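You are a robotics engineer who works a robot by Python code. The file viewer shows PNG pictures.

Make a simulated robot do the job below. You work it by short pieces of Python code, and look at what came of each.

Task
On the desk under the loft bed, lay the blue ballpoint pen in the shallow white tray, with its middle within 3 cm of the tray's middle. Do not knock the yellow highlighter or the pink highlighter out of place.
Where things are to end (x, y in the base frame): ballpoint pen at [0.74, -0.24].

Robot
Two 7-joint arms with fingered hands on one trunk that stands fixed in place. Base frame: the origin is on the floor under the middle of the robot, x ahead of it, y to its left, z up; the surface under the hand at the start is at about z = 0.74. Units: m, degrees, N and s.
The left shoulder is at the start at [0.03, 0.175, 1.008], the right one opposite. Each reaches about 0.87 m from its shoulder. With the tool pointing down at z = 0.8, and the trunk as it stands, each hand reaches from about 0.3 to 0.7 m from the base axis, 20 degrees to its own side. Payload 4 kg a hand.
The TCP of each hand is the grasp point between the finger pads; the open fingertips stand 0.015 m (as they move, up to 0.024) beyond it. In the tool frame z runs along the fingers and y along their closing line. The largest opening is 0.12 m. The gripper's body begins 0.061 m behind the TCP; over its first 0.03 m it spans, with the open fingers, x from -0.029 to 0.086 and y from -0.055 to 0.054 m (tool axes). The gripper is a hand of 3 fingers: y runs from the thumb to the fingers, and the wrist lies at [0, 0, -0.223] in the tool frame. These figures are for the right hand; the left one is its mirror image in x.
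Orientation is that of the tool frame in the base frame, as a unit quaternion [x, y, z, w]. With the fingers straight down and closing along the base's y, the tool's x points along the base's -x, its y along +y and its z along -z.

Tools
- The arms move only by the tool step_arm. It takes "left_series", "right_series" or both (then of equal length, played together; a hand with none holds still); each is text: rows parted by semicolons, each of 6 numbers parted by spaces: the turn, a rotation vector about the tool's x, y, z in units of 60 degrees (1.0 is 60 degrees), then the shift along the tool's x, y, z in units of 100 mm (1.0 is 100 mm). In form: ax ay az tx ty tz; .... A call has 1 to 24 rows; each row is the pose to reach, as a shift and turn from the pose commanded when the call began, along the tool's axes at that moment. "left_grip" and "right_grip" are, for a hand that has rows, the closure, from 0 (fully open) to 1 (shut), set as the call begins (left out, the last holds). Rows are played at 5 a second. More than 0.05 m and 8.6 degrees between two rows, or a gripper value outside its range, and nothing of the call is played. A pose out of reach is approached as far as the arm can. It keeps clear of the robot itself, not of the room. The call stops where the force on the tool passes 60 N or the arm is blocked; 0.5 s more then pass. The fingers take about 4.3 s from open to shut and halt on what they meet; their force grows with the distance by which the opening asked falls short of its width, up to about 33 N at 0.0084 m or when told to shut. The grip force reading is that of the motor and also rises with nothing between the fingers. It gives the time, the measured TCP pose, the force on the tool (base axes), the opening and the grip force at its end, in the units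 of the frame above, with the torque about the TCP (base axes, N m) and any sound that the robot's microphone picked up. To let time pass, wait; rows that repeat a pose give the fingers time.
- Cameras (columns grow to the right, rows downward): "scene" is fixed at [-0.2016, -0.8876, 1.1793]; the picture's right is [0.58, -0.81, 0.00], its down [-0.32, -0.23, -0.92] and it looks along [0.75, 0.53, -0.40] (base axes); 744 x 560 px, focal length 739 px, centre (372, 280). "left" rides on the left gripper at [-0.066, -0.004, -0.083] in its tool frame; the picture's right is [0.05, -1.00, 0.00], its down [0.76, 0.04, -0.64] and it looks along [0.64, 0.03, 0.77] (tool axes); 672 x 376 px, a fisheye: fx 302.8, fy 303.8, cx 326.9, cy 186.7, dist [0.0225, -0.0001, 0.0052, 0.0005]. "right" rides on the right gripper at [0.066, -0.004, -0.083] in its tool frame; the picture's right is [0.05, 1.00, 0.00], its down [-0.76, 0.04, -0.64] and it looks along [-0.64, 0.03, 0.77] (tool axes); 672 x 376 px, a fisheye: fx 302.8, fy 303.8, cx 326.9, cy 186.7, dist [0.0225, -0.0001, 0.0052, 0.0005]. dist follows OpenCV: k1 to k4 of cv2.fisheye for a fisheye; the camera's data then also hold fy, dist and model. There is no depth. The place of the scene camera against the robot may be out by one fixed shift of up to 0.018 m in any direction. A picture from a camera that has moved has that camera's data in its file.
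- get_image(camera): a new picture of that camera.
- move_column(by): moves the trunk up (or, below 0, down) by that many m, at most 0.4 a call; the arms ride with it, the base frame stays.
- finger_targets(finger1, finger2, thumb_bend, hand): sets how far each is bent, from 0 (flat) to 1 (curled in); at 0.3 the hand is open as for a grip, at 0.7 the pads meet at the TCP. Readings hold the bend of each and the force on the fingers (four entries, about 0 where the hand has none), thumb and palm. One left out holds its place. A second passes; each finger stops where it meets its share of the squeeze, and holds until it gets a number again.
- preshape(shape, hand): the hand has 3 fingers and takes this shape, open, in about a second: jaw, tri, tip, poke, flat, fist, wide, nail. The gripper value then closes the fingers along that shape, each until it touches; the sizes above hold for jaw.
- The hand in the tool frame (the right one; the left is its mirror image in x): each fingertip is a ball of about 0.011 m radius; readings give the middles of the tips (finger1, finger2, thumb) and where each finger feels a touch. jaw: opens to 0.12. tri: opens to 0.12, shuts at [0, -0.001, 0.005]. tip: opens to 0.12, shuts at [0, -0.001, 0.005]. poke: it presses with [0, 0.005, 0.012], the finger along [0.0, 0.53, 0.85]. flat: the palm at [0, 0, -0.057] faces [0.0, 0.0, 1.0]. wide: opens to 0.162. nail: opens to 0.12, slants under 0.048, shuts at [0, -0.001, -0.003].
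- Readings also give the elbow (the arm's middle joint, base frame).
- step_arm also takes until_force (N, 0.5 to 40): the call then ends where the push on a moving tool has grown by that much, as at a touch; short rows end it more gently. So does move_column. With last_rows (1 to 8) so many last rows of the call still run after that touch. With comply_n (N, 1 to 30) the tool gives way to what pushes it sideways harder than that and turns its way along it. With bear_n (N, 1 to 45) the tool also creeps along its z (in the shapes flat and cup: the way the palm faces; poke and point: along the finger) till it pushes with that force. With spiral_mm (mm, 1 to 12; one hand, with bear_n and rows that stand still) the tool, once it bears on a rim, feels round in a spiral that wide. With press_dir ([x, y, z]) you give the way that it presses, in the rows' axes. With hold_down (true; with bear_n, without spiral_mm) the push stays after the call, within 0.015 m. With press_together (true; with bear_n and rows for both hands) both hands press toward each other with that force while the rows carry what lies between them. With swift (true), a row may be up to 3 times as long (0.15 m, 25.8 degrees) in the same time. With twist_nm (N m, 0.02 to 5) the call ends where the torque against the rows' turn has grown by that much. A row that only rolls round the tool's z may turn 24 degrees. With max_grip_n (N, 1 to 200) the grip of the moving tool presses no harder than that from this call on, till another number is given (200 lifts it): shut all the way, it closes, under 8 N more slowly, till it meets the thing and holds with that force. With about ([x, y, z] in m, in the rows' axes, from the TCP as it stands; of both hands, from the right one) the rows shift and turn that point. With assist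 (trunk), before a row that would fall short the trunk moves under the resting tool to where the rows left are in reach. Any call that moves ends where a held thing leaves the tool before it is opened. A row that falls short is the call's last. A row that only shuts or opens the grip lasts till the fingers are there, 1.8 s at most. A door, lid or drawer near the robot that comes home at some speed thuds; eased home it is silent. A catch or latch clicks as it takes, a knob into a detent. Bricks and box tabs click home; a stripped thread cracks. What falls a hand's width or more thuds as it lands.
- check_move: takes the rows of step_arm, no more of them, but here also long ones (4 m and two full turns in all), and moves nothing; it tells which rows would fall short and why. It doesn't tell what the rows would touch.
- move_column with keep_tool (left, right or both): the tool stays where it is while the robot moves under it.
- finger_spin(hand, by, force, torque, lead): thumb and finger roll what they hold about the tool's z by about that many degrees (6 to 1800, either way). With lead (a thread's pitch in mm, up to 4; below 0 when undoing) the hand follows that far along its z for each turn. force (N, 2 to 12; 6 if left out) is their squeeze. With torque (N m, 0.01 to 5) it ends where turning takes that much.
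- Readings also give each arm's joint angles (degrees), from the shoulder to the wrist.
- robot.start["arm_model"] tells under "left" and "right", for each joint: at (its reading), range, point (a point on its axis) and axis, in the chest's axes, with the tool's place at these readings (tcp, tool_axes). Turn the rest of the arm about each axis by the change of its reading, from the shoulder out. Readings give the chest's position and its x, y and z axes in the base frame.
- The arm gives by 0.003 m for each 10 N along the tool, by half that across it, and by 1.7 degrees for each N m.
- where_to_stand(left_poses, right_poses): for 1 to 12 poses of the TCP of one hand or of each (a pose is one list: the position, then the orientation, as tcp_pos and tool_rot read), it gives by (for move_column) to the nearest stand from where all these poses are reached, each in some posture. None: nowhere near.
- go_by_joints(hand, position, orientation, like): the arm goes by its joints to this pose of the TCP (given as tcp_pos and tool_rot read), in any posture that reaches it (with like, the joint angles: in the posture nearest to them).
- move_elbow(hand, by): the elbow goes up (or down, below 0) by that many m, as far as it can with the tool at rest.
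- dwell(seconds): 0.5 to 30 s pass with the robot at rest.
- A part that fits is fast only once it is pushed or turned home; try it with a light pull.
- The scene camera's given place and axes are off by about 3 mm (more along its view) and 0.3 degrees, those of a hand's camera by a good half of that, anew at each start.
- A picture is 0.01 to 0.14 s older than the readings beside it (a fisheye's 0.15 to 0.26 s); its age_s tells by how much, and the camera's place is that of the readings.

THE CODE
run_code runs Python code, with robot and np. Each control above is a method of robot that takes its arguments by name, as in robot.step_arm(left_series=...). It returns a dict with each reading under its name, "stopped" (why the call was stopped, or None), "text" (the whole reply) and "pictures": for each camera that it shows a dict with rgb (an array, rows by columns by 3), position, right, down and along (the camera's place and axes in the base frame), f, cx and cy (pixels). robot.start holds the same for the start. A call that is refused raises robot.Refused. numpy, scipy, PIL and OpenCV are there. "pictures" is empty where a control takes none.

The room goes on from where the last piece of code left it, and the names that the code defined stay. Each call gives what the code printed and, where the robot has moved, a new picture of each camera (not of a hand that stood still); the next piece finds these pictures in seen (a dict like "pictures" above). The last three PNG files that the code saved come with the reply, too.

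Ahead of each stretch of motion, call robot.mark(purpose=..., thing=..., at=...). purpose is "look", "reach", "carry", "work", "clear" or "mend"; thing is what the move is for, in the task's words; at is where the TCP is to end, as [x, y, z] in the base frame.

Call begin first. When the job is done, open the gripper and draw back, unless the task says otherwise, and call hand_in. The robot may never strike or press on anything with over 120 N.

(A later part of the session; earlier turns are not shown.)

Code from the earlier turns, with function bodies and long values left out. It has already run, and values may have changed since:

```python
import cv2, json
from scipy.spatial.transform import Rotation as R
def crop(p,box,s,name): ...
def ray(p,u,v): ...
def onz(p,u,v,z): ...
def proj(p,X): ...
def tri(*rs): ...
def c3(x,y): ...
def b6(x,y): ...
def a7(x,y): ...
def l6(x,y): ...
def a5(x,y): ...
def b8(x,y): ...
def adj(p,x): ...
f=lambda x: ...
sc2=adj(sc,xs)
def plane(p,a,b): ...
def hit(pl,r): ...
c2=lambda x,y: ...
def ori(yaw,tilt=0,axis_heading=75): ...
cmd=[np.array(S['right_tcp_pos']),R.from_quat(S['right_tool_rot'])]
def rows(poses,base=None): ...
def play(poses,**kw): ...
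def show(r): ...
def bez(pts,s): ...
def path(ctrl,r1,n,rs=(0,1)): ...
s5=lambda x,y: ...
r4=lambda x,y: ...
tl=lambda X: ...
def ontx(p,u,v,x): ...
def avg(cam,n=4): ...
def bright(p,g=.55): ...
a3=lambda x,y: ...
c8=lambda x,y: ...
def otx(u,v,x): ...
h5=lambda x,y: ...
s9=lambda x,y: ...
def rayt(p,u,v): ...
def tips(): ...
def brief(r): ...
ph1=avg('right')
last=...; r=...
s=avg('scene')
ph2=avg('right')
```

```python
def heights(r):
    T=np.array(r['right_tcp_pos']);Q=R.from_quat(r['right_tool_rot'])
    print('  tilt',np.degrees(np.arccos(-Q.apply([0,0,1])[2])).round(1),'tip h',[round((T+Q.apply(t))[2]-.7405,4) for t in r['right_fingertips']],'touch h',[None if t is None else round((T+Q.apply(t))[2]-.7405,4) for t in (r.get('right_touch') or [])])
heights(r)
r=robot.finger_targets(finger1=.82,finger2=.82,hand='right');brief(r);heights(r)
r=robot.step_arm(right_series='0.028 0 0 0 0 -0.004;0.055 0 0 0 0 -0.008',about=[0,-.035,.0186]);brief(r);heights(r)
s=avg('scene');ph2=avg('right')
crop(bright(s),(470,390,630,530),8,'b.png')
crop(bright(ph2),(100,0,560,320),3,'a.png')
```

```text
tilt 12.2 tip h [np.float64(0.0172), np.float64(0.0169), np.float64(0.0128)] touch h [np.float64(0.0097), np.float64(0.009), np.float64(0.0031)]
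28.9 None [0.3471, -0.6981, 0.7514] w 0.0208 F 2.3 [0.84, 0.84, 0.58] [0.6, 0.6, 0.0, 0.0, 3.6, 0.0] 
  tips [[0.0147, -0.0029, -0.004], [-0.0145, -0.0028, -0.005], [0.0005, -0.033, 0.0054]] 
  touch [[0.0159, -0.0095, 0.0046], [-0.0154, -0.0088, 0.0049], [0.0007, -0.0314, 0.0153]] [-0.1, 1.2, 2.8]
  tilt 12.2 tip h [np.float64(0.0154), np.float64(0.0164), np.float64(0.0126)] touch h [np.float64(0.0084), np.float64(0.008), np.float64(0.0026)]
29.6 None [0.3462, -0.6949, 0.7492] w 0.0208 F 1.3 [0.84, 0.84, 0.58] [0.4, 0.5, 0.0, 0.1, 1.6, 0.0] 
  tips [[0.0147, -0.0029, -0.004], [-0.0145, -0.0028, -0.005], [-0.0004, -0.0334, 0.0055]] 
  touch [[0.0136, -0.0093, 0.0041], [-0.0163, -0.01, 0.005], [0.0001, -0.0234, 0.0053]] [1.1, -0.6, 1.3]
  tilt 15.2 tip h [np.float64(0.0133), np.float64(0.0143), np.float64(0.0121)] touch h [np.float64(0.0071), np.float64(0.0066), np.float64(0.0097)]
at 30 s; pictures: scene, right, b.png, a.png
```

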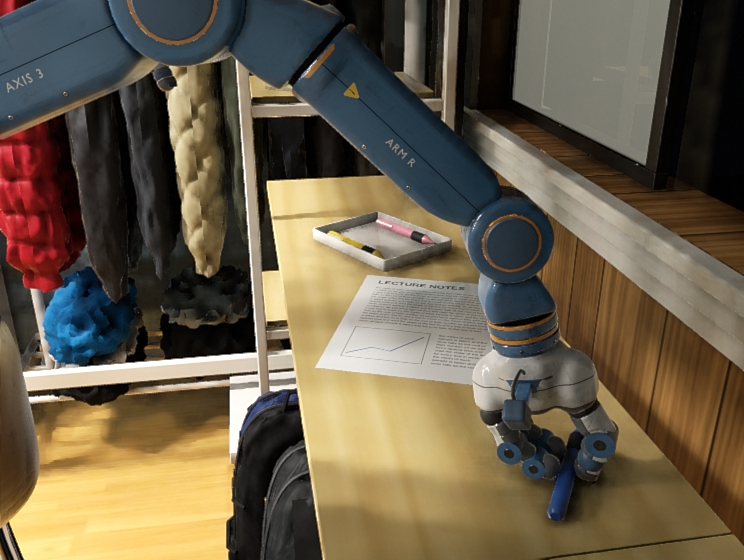

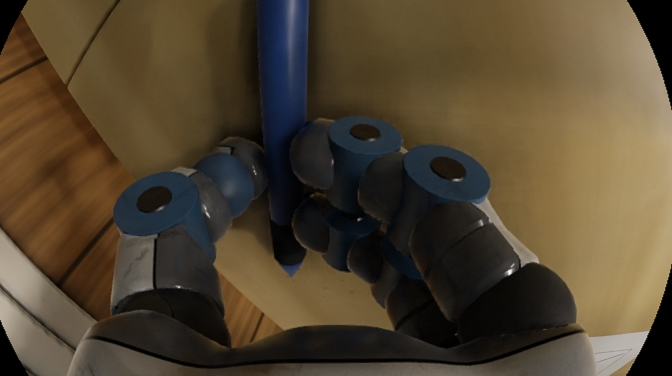

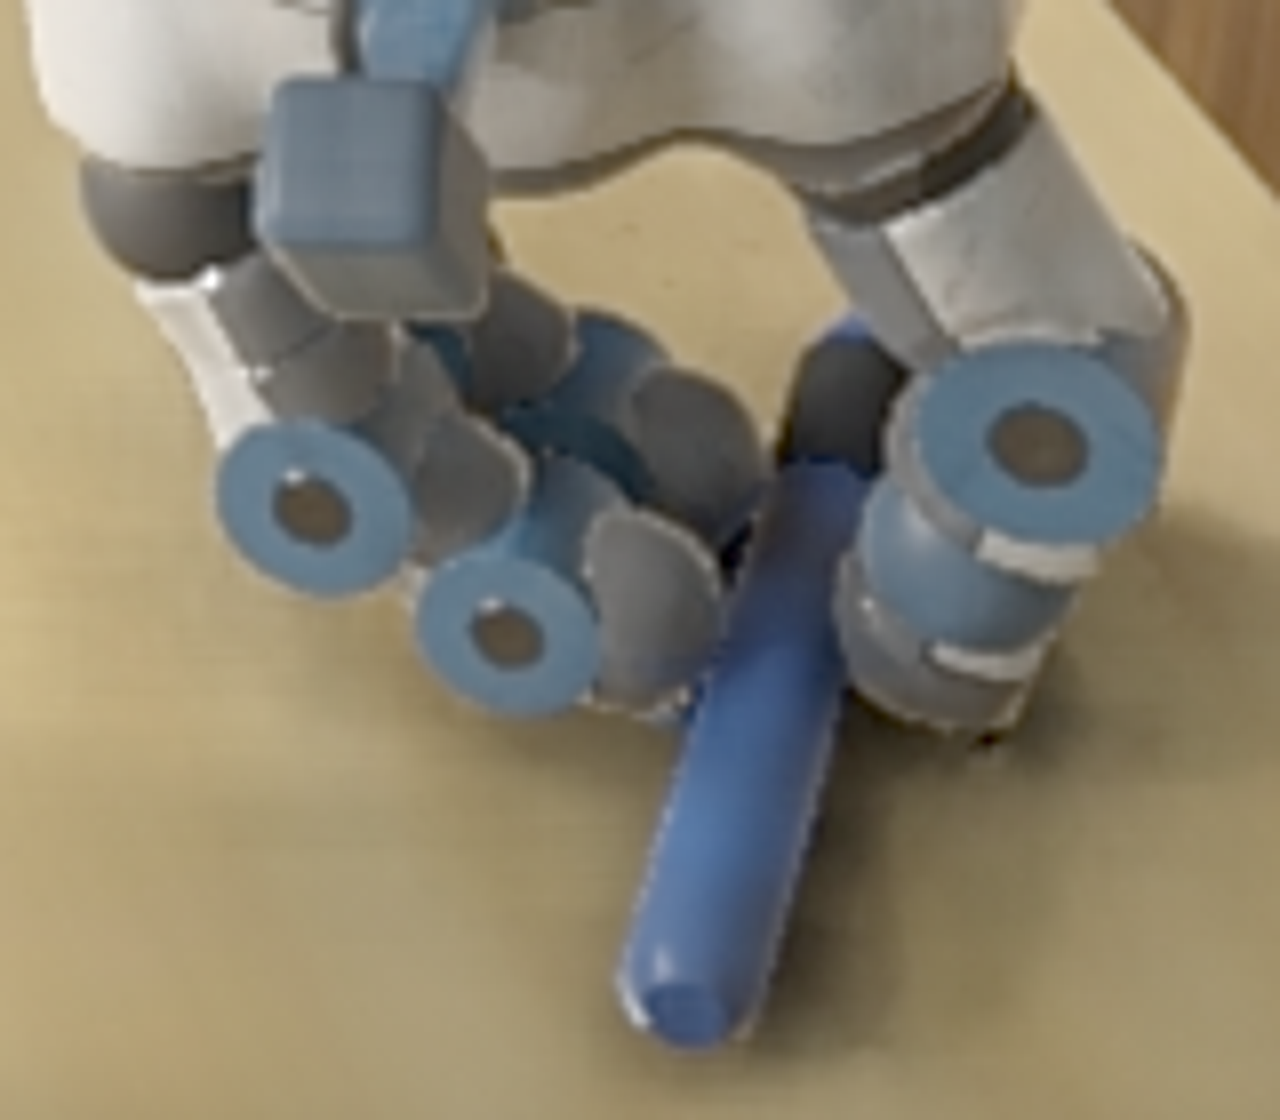

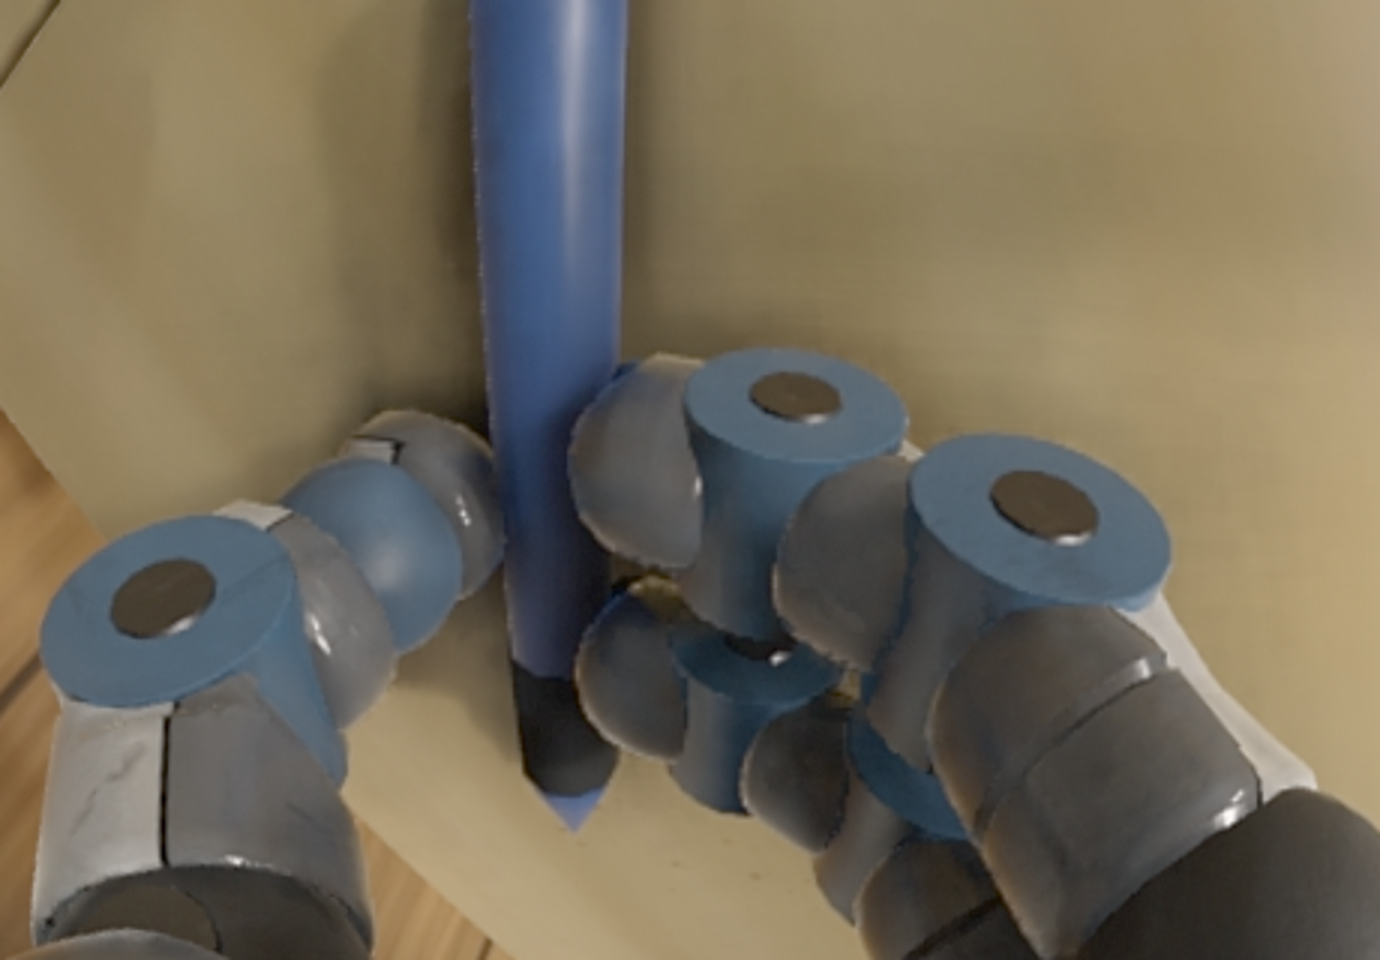

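```python
r=robot.step_arm(right_series='0.02 0 0 0 0 0.003;0.042 0 0 0 0 0.005;0.063 0 0 0 0 0.008',about=[0,-.035,.0186]);brief(r);heights(r)
s=avg('scene');ph3=avg('right')
crop(bright(s),(470,390,630,530),8,'b.png')
crop(bright(ph3),(100,0,560,320),3,'a.png')
```

```text
30.5 None [0.346, -0.6958, 0.7476] w 0.0206 F 2.3 [0.84, 0.84, 0.58] [1.2, 1.8, 0.0, 0.1, 2.2, 0.0] 
  tips [[0.0147, -0.0029, -0.004], [-0.0145, -0.0028, -0.005], [-0.0004, -0.0334, 0.0055]] 
  touch [[0.015, -0.011, 0.0028], [-0.015, -0.0104, 0.0033], [-0.0003, -0.0226, 0.0074]] [-1.1, 1.7, 2.8]
  tilt 19.0 tip h [np.float64(0.0118), np.float64(0.0128), np.float64(0.0128)] touch h [np.float64(0.008), np.float64(0.0074), np.float64(0.0075)]
at 31 s; pictures: scene, right, b.png, a.png
```

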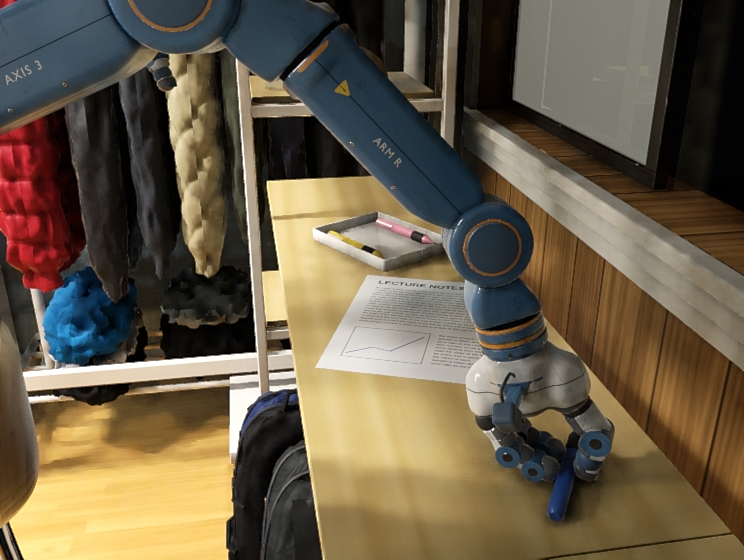

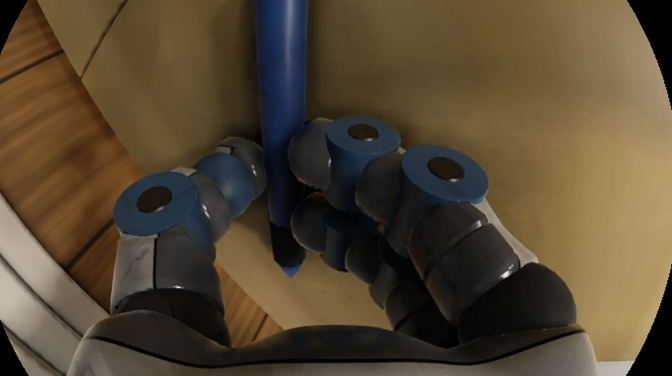

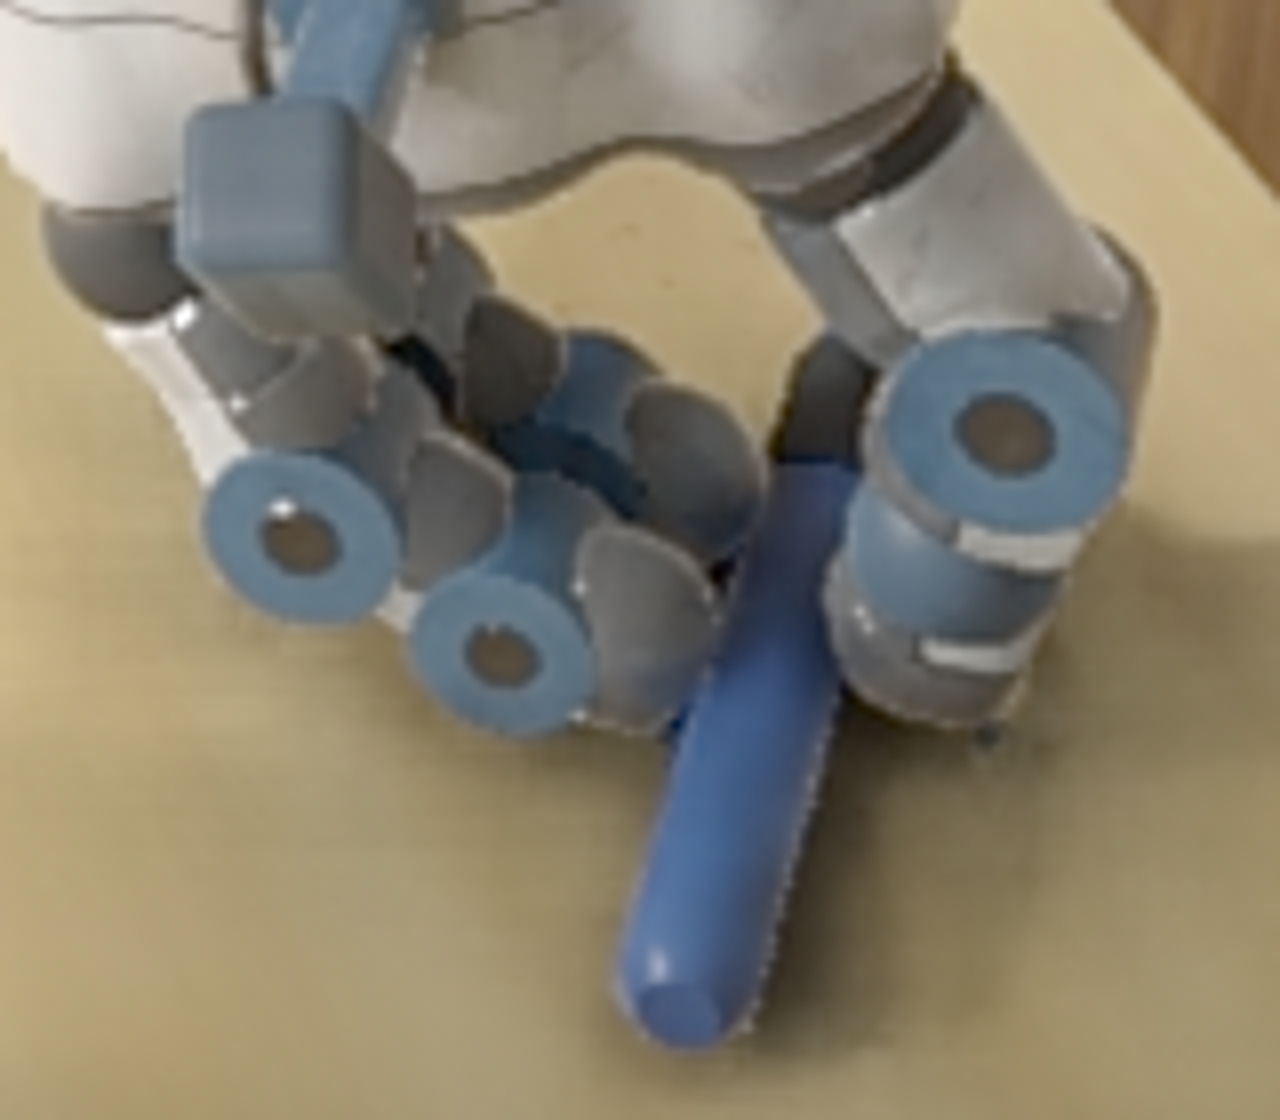

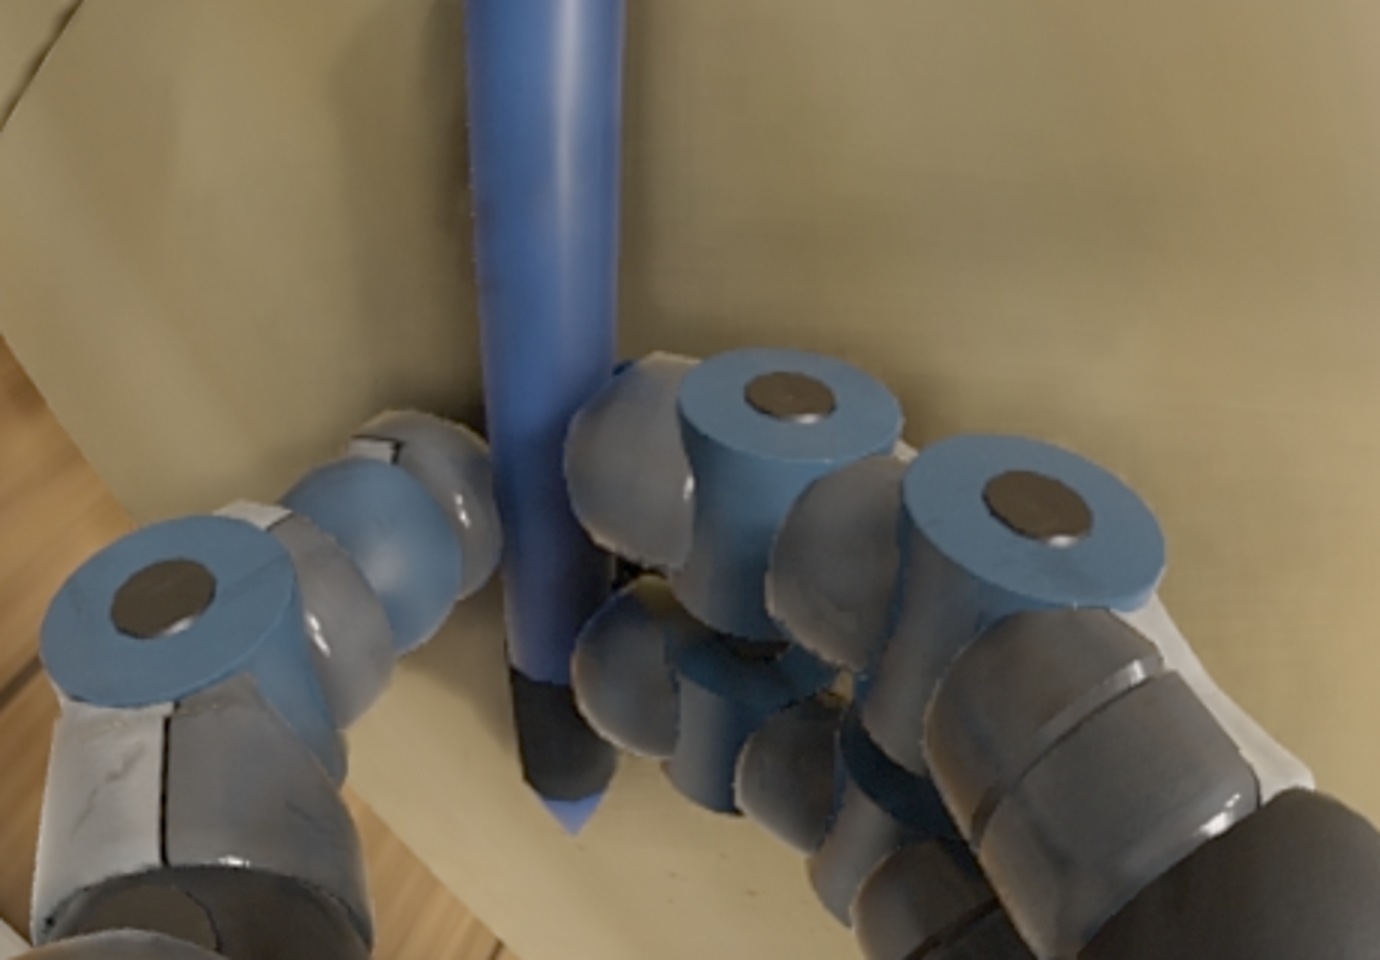

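```python
r=robot.finger_targets(finger1=.9,finger2=.9,hand='right');brief(r);heights(r)
ph4=avg('right')
cmd[0]=np.array(r['right_tcp_pos'])-[0,0,.0007];cmd[1]=R.from_quat(r['right_tool_rot'])
robot.mark(purpose='carry',thing='blue ballpoint pen',at=[.735,-.233,.755])
g=cmd[0].copy()
ps=[(g+[0,0,z],cmd[1]) for z in(.002,.005,.009,.012)]
r=robot.step_arm(right_series=rows(ps));cmd[0]=ps[-1][0];brief(r);heights(r)
s=avg('scene');ph5=avg('right')
crop(bright(s),(470,390,630,530),8,'b.png')
crop(bright(ph5),(100,0,560,320),3,'a.png')
def penfeat(p):
    im=np.asarray(p['rgb'],float); b=(im[...,2]-im[...,0])
    def edges(v):
        row=b[v-2:v+3,230:340].mean(0);k=np.where(row>-10)[0];a,e=k.min(),k.max()
        return 230+a-(row[a]+10)/(row[a]-row[a-1]),230+e+(row[e]+10)/(row[e]-row[e+1])
    w=np.clip(b[255:295,275:310],0,None);vv,uu=np.mgrid[255:295,275:310]
    e=edges(20)
    return np.round([e[0],e[1],e[1]-e[0],(w*uu).sum()/w.sum(),(w*vv).sum()/w.sum()],2)
for q in(ph2,ph3,ph4,ph5):print(penfeat(q))
```

```text
31.4 None [0.346, -0.6957, 0.7477] w 0.0201 F 2.9 [0.84, 0.84, 0.58] [2.0, 1.3, 0.0, 0.1, 2.3, 0.0] 
  tips [[0.0151, -0.0047, -0.0044], [-0.0155, -0.0038, -0.005], [-0.0004, -0.0334, 0.0055]] 
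  touch [[0.0151, -0.0096, 0.0028], [-0.0143, -0.0105, 0.004], [0.0002, -0.0228, 0.007]] [-0.8, 0.8, 3.2]
  tilt 19.0 tip h [np.float64(0.0128), np.float64(0.0132), np.float64(0.0129)] touch h [np.float64(0.0076), np.float64(0.0069), np.float64(0.008)]
32.6 None [0.3465, -0.696, 0.7574] w 0.0202 F 1.5 [0.84, 0.84, 0.58] [0.7, 0.7, 0.0, 0.0, 1.3, 0.1] 
  tips [[0.0156, -0.0038, -0.0041], [-0.0149, -0.0046, -0.0038], [-0.0004, -0.0334, 0.0055]] 
  touch [[0.0159, -0.0101, 0.0054], [-0.015, -0.0098, 0.005], [-0.0007, -0.0225, 0.0069]] [-0.2, 0.8, 0.4]
  tilt 19.1 tip h [np.float64(0.022), np.float64(0.0221), np.float64(0.0227)] touch h [np.float64(0.015), np.float64(0.0155), np.float64(0.0178)]
[255.63 308.94  53.31 291.66 267.42]
[253.81 307.94  54.13 291.03 269.05]
[253.36 307.32  53.96 290.65 268.71]
[255.89 309.23  53.34 291.66 268.11]
at 33 s; pictures: scene, right, b.png, a.png
```

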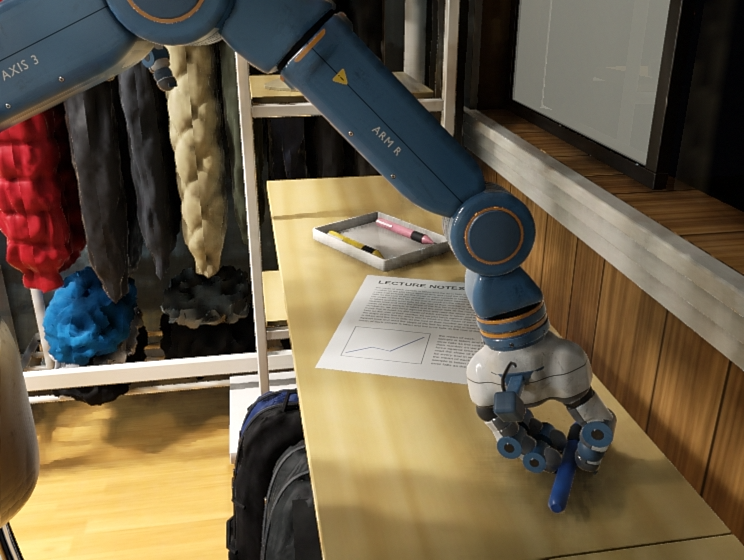

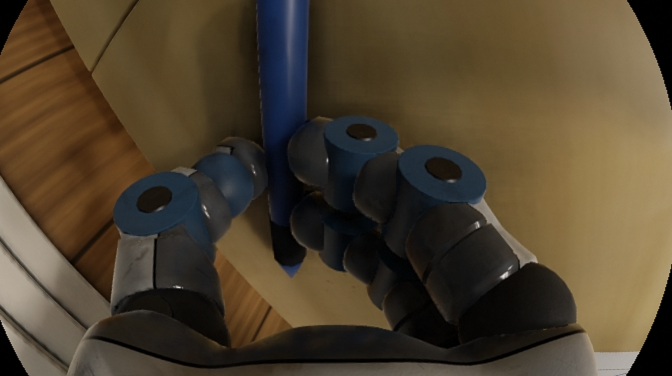

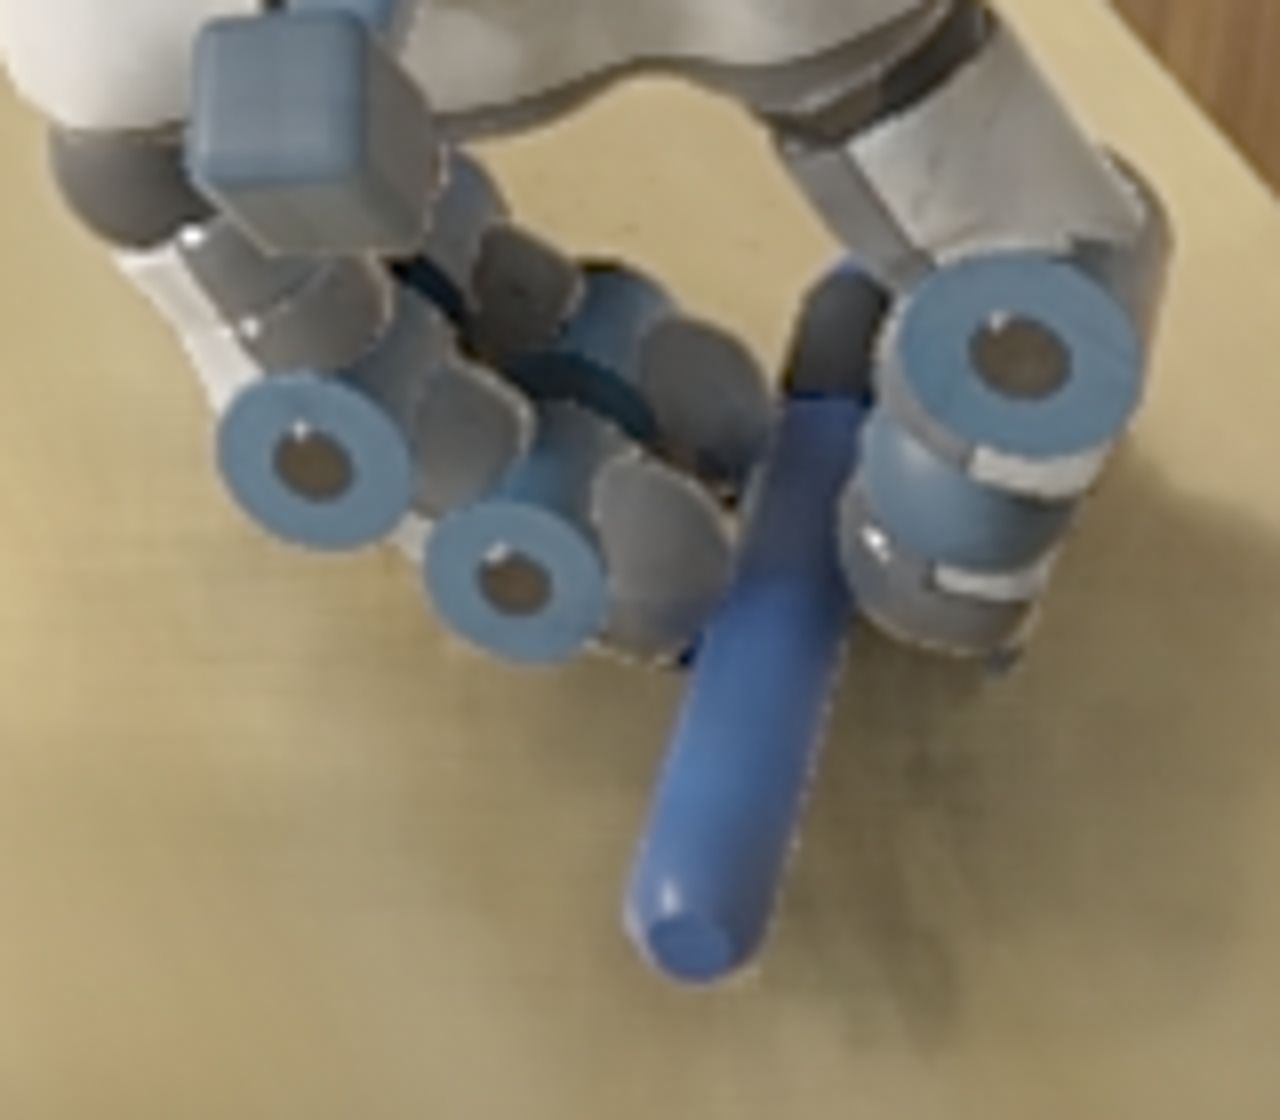

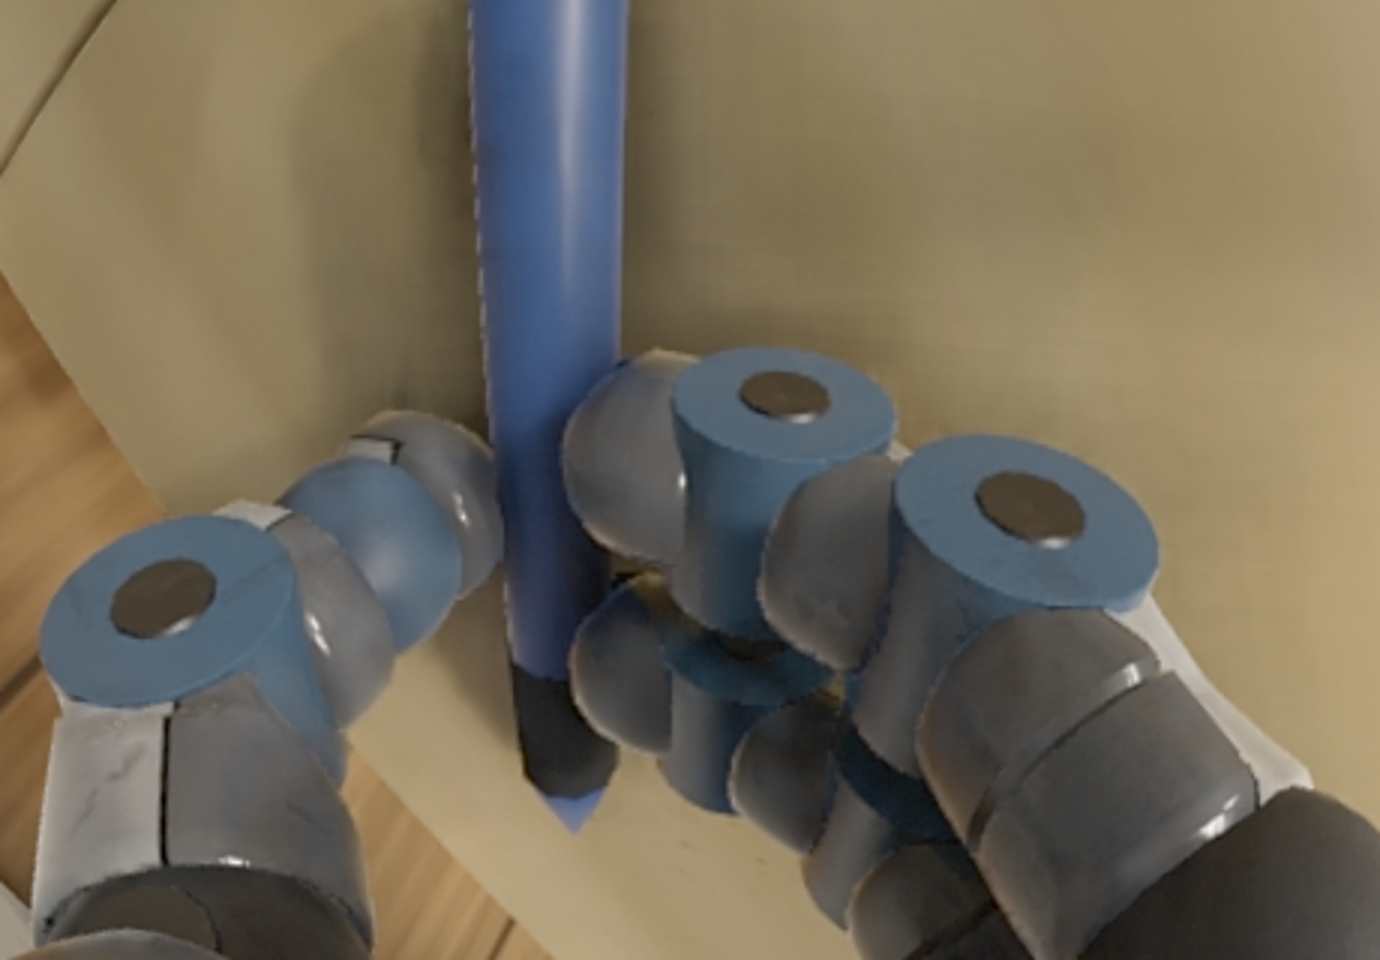

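```python
r=robot.dwell(seconds=1.0);brief(r)
s6=avg('scene');ph6=avg('right')
for q in(ph4,ph5,ph6):print(penfeat(q))
def shift(a,b,box):
    x0,y0,x1,y1=box
    f=lambda p:np.float32(np.asarray(p['rgb'],float)[y0:y1,x0:x1].mean(2))
    M=np.eye(2,3,dtype=np.float32)
    cc,M=cv2.findTransformECC(f(a),f(b),M,cv2.MOTION_TRANSLATION,(3,100,1e-6),None,1)
    return M[:,2].round(2),round(cc,3)
print('scene pen end',shift(s,s6,(542,492,574,520)),'thumb disc',shift(s,s6,(582,420,614,450)))
print('hand pen tip',shift(ph5,ph6,(270,250,310,285)))
crop(bright(s6),(470,390,630,530),8,'b.png')
crop(bright(ph6),(100,0,560,320),3,'a.png')
```

```text
33.6 None [0.3467, -0.696, 0.757] w 0.0202 F 1.4 [0.84, 0.84, 0.58] [0.7, 0.6, 0.1, 0.0, 1.1, 0.0] 
  tips [[0.0156, -0.0038, -0.0041], [-0.0149, -0.0046, -0.0038], [-0.0004, -0.0334, 0.0055]] 
  touch [[0.0161, -0.0105, 0.0051], [-0.0148, -0.0102, 0.0051], [0.0004, -0.0231, 0.0075]] [-0.2, 0.9, -0.5]
[253.36 307.32  53.96 290.65 268.71]
[255.89 309.23  53.34 291.66 268.11]
[255.93 308.98  53.05 291.52 268.1 ]
scene pen end (array([-0.05,  0.37], dtype=float32), 0.924) thumb disc (array([-0.23,  0.31], dtype=float32), 0.903)
hand pen tip (array([0.04, 0.01], dtype=float32), 0.999)
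at 34 s; pictures: scene, b.png, a.png
```

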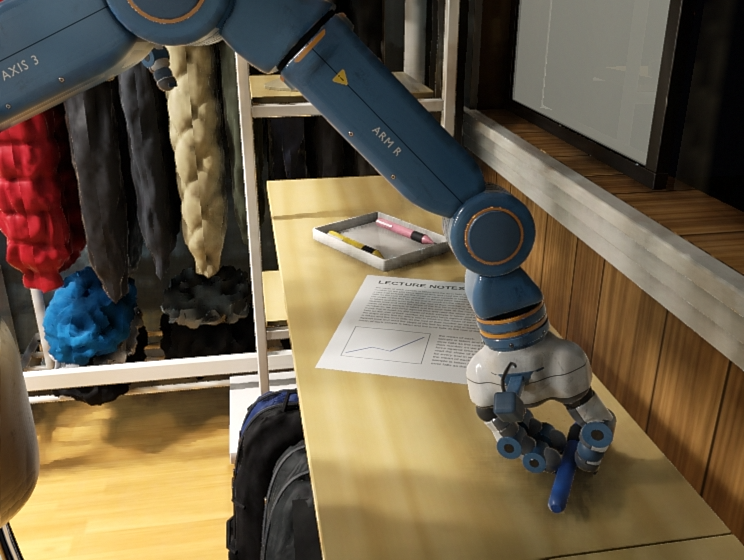

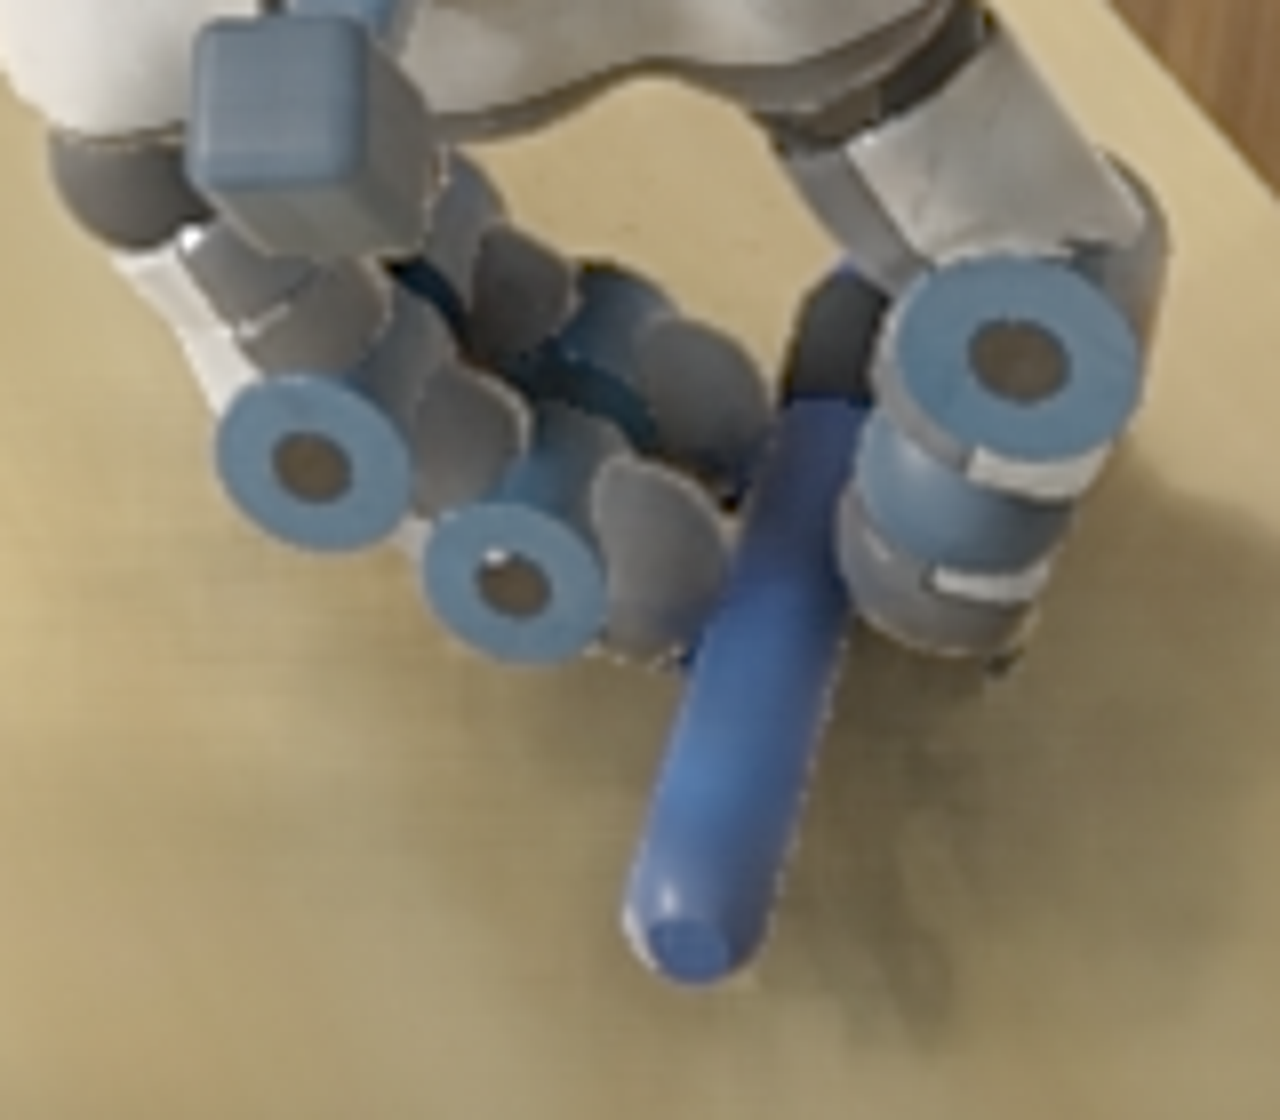

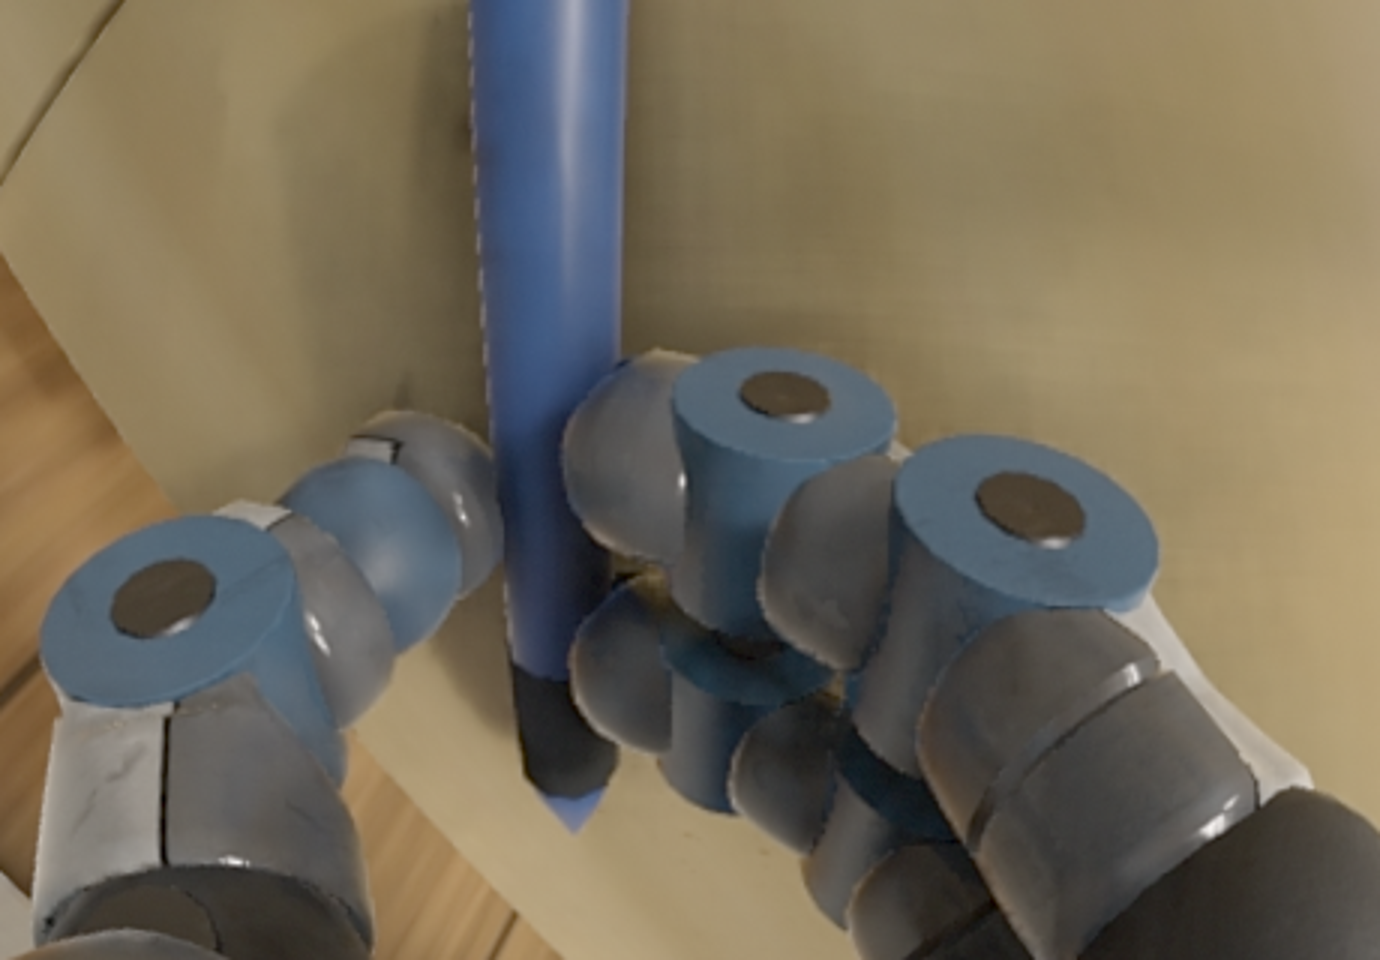

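```python
T=np.array(r['right_tcp_pos']);Q=R.from_quat(r['right_tool_rot'])
e8=lambda x,y:(470+(x+.5)/8-.5,390+(y+.5)/8-.5)
e3=lambda x,y:(100+(x+.5)/3-.5,(y+.5)/3-.5)
for k,a,b in[('distal',e8(514,584),e3(786,395)),('middle',e8(312,466),e3(1031,508)),('thumb',e8(1018,360),e3(163,598))]:
    X,e=tri(ray(sc2,*a),ray(ph6,*b));print(k,tl(X),e,X[2]-T[2],'scene only',ontx(sc2,*a,.0265 if k!='thumb' else .0125),'hand only',otx(*b,.0265 if k!='thumb' else .0125))
print('pen end',[ontx(sc2,*e8(690,948),x) for x in(.066,.069,.072)])
cmd[0]=T.copy();cmd[1]=Q
hov=np.array([.734,-.234,.793]); Rp=ori(75,18.5)
ps=path([[.36,-.68,.80],[.66,-.32,.815],hov],Rp,24)
c=robot.check_move(right_series=rows(ps))['text'];print(c)
c2_=robot.check_move(right_series=rows(ps[3::4]+[(hov-[0,0,.043],Rp)]))['text'];print(c2_)
if c.startswith('every') and c2_.startswith('every'):
    robot.mark(purpose='carry',thing='blue ballpoint pen',at=[.734,-.234,.753])
    r=play(ps)
    s=avg('scene');crop(s,(290,150,480,290),6,'b.png')
    ph=avg('right'); crop(bright(ph,.8),(60,0,560,340),3,'a.png')
```

```text
distal [ 0.0234  0.0085 -0.0079] [0.001022141263147963, 0.0010221412631480663] 0.004682851873361038 scene only [ 0.0265  0.0063 -0.0103] hand only [ 0.0265  0.007  -0.0124]
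middle [ 0.0259  0.0267 -0.0266] [0.0010247452139838676, 0.0010247452139838646] 0.016483250359467294 scene only [ 0.0265  0.0255 -0.0267] hand only [ 0.0265  0.026  -0.0279]
thumb [ 0.0097 -0.0501 -0.0251] [1.3660647626131837e-06, 1.3660647625341464e-06] 0.0399181384728331 scene only [ 0.0125 -0.0509 -0.0268] hand only [ 0.0125 -0.0505 -0.0285]
pen end [array([ 0.066 , -0.0161,  0.0086]), array([ 0.069 , -0.0172,  0.0063]), array([ 0.072 , -0.0183,  0.0041])]
every row is in reach
right fingertips at the last pose, as now bent (base frame): [[0.733, -0.249, 0.795], [0.741, -0.22, 0.795], [0.767, -0.243, 0.796]]
every row is in reach
right fingertips at the last pose, as now bent (base frame): [[0.733, -0.249, 0.752], [0.741, -0.22, 0.752], [0.767, -0.243, 0.753]]
stopped: None
time_s: 38.7
right_tcp_pos: [0.7354, -0.2318, 0.7898]
right_tool_rot: [-0.6, 0.784, -0.129, 0.097]
right_wrist_force: [-0.6, 0.6, 0.3]
right_wrist_torque: [0.03, 0.0, 0.02]
right_gripper_width: 0.0202
right_finger_force: 1.3
right_shape: fingers
right_bend: [0.84, 0.84, 0.58]
right_finger forces: [0.7, 0.8, 0.0, 0.1, 1.1, 0.0]
right_fingertips: [[0.0156, -0.0038, -0.0041], [-0.0149, -0.0046, -0.0038], [-0.0004, -0.0334, 0.0055]]
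right_touch: [[0.0164, -0.0098, 0.0049], [-0.016, -0.01, 0.005], [0.0002, -0.023, 0.0067]]
right_joint angles: [1.3, 75.4, -9.2, 29.3, -17.3, 56.6, -162.9]
right_elbow: [0.3602, -0.205, 1.0487]
right joints allow a turn about the tool's z of: [350.0, -10.0]
trunk travel left (down, up): [-0.069, 0.471]
chest position: [0.0006, -0.0005, 1.0075]
chest axes: [[1.0, 0.0, -0.0004], [0.0, 1.0, 0.0], [0.0004, 0.0, 1.0]]
at 39 s; pictures: scene, right, b.png, a.png
```

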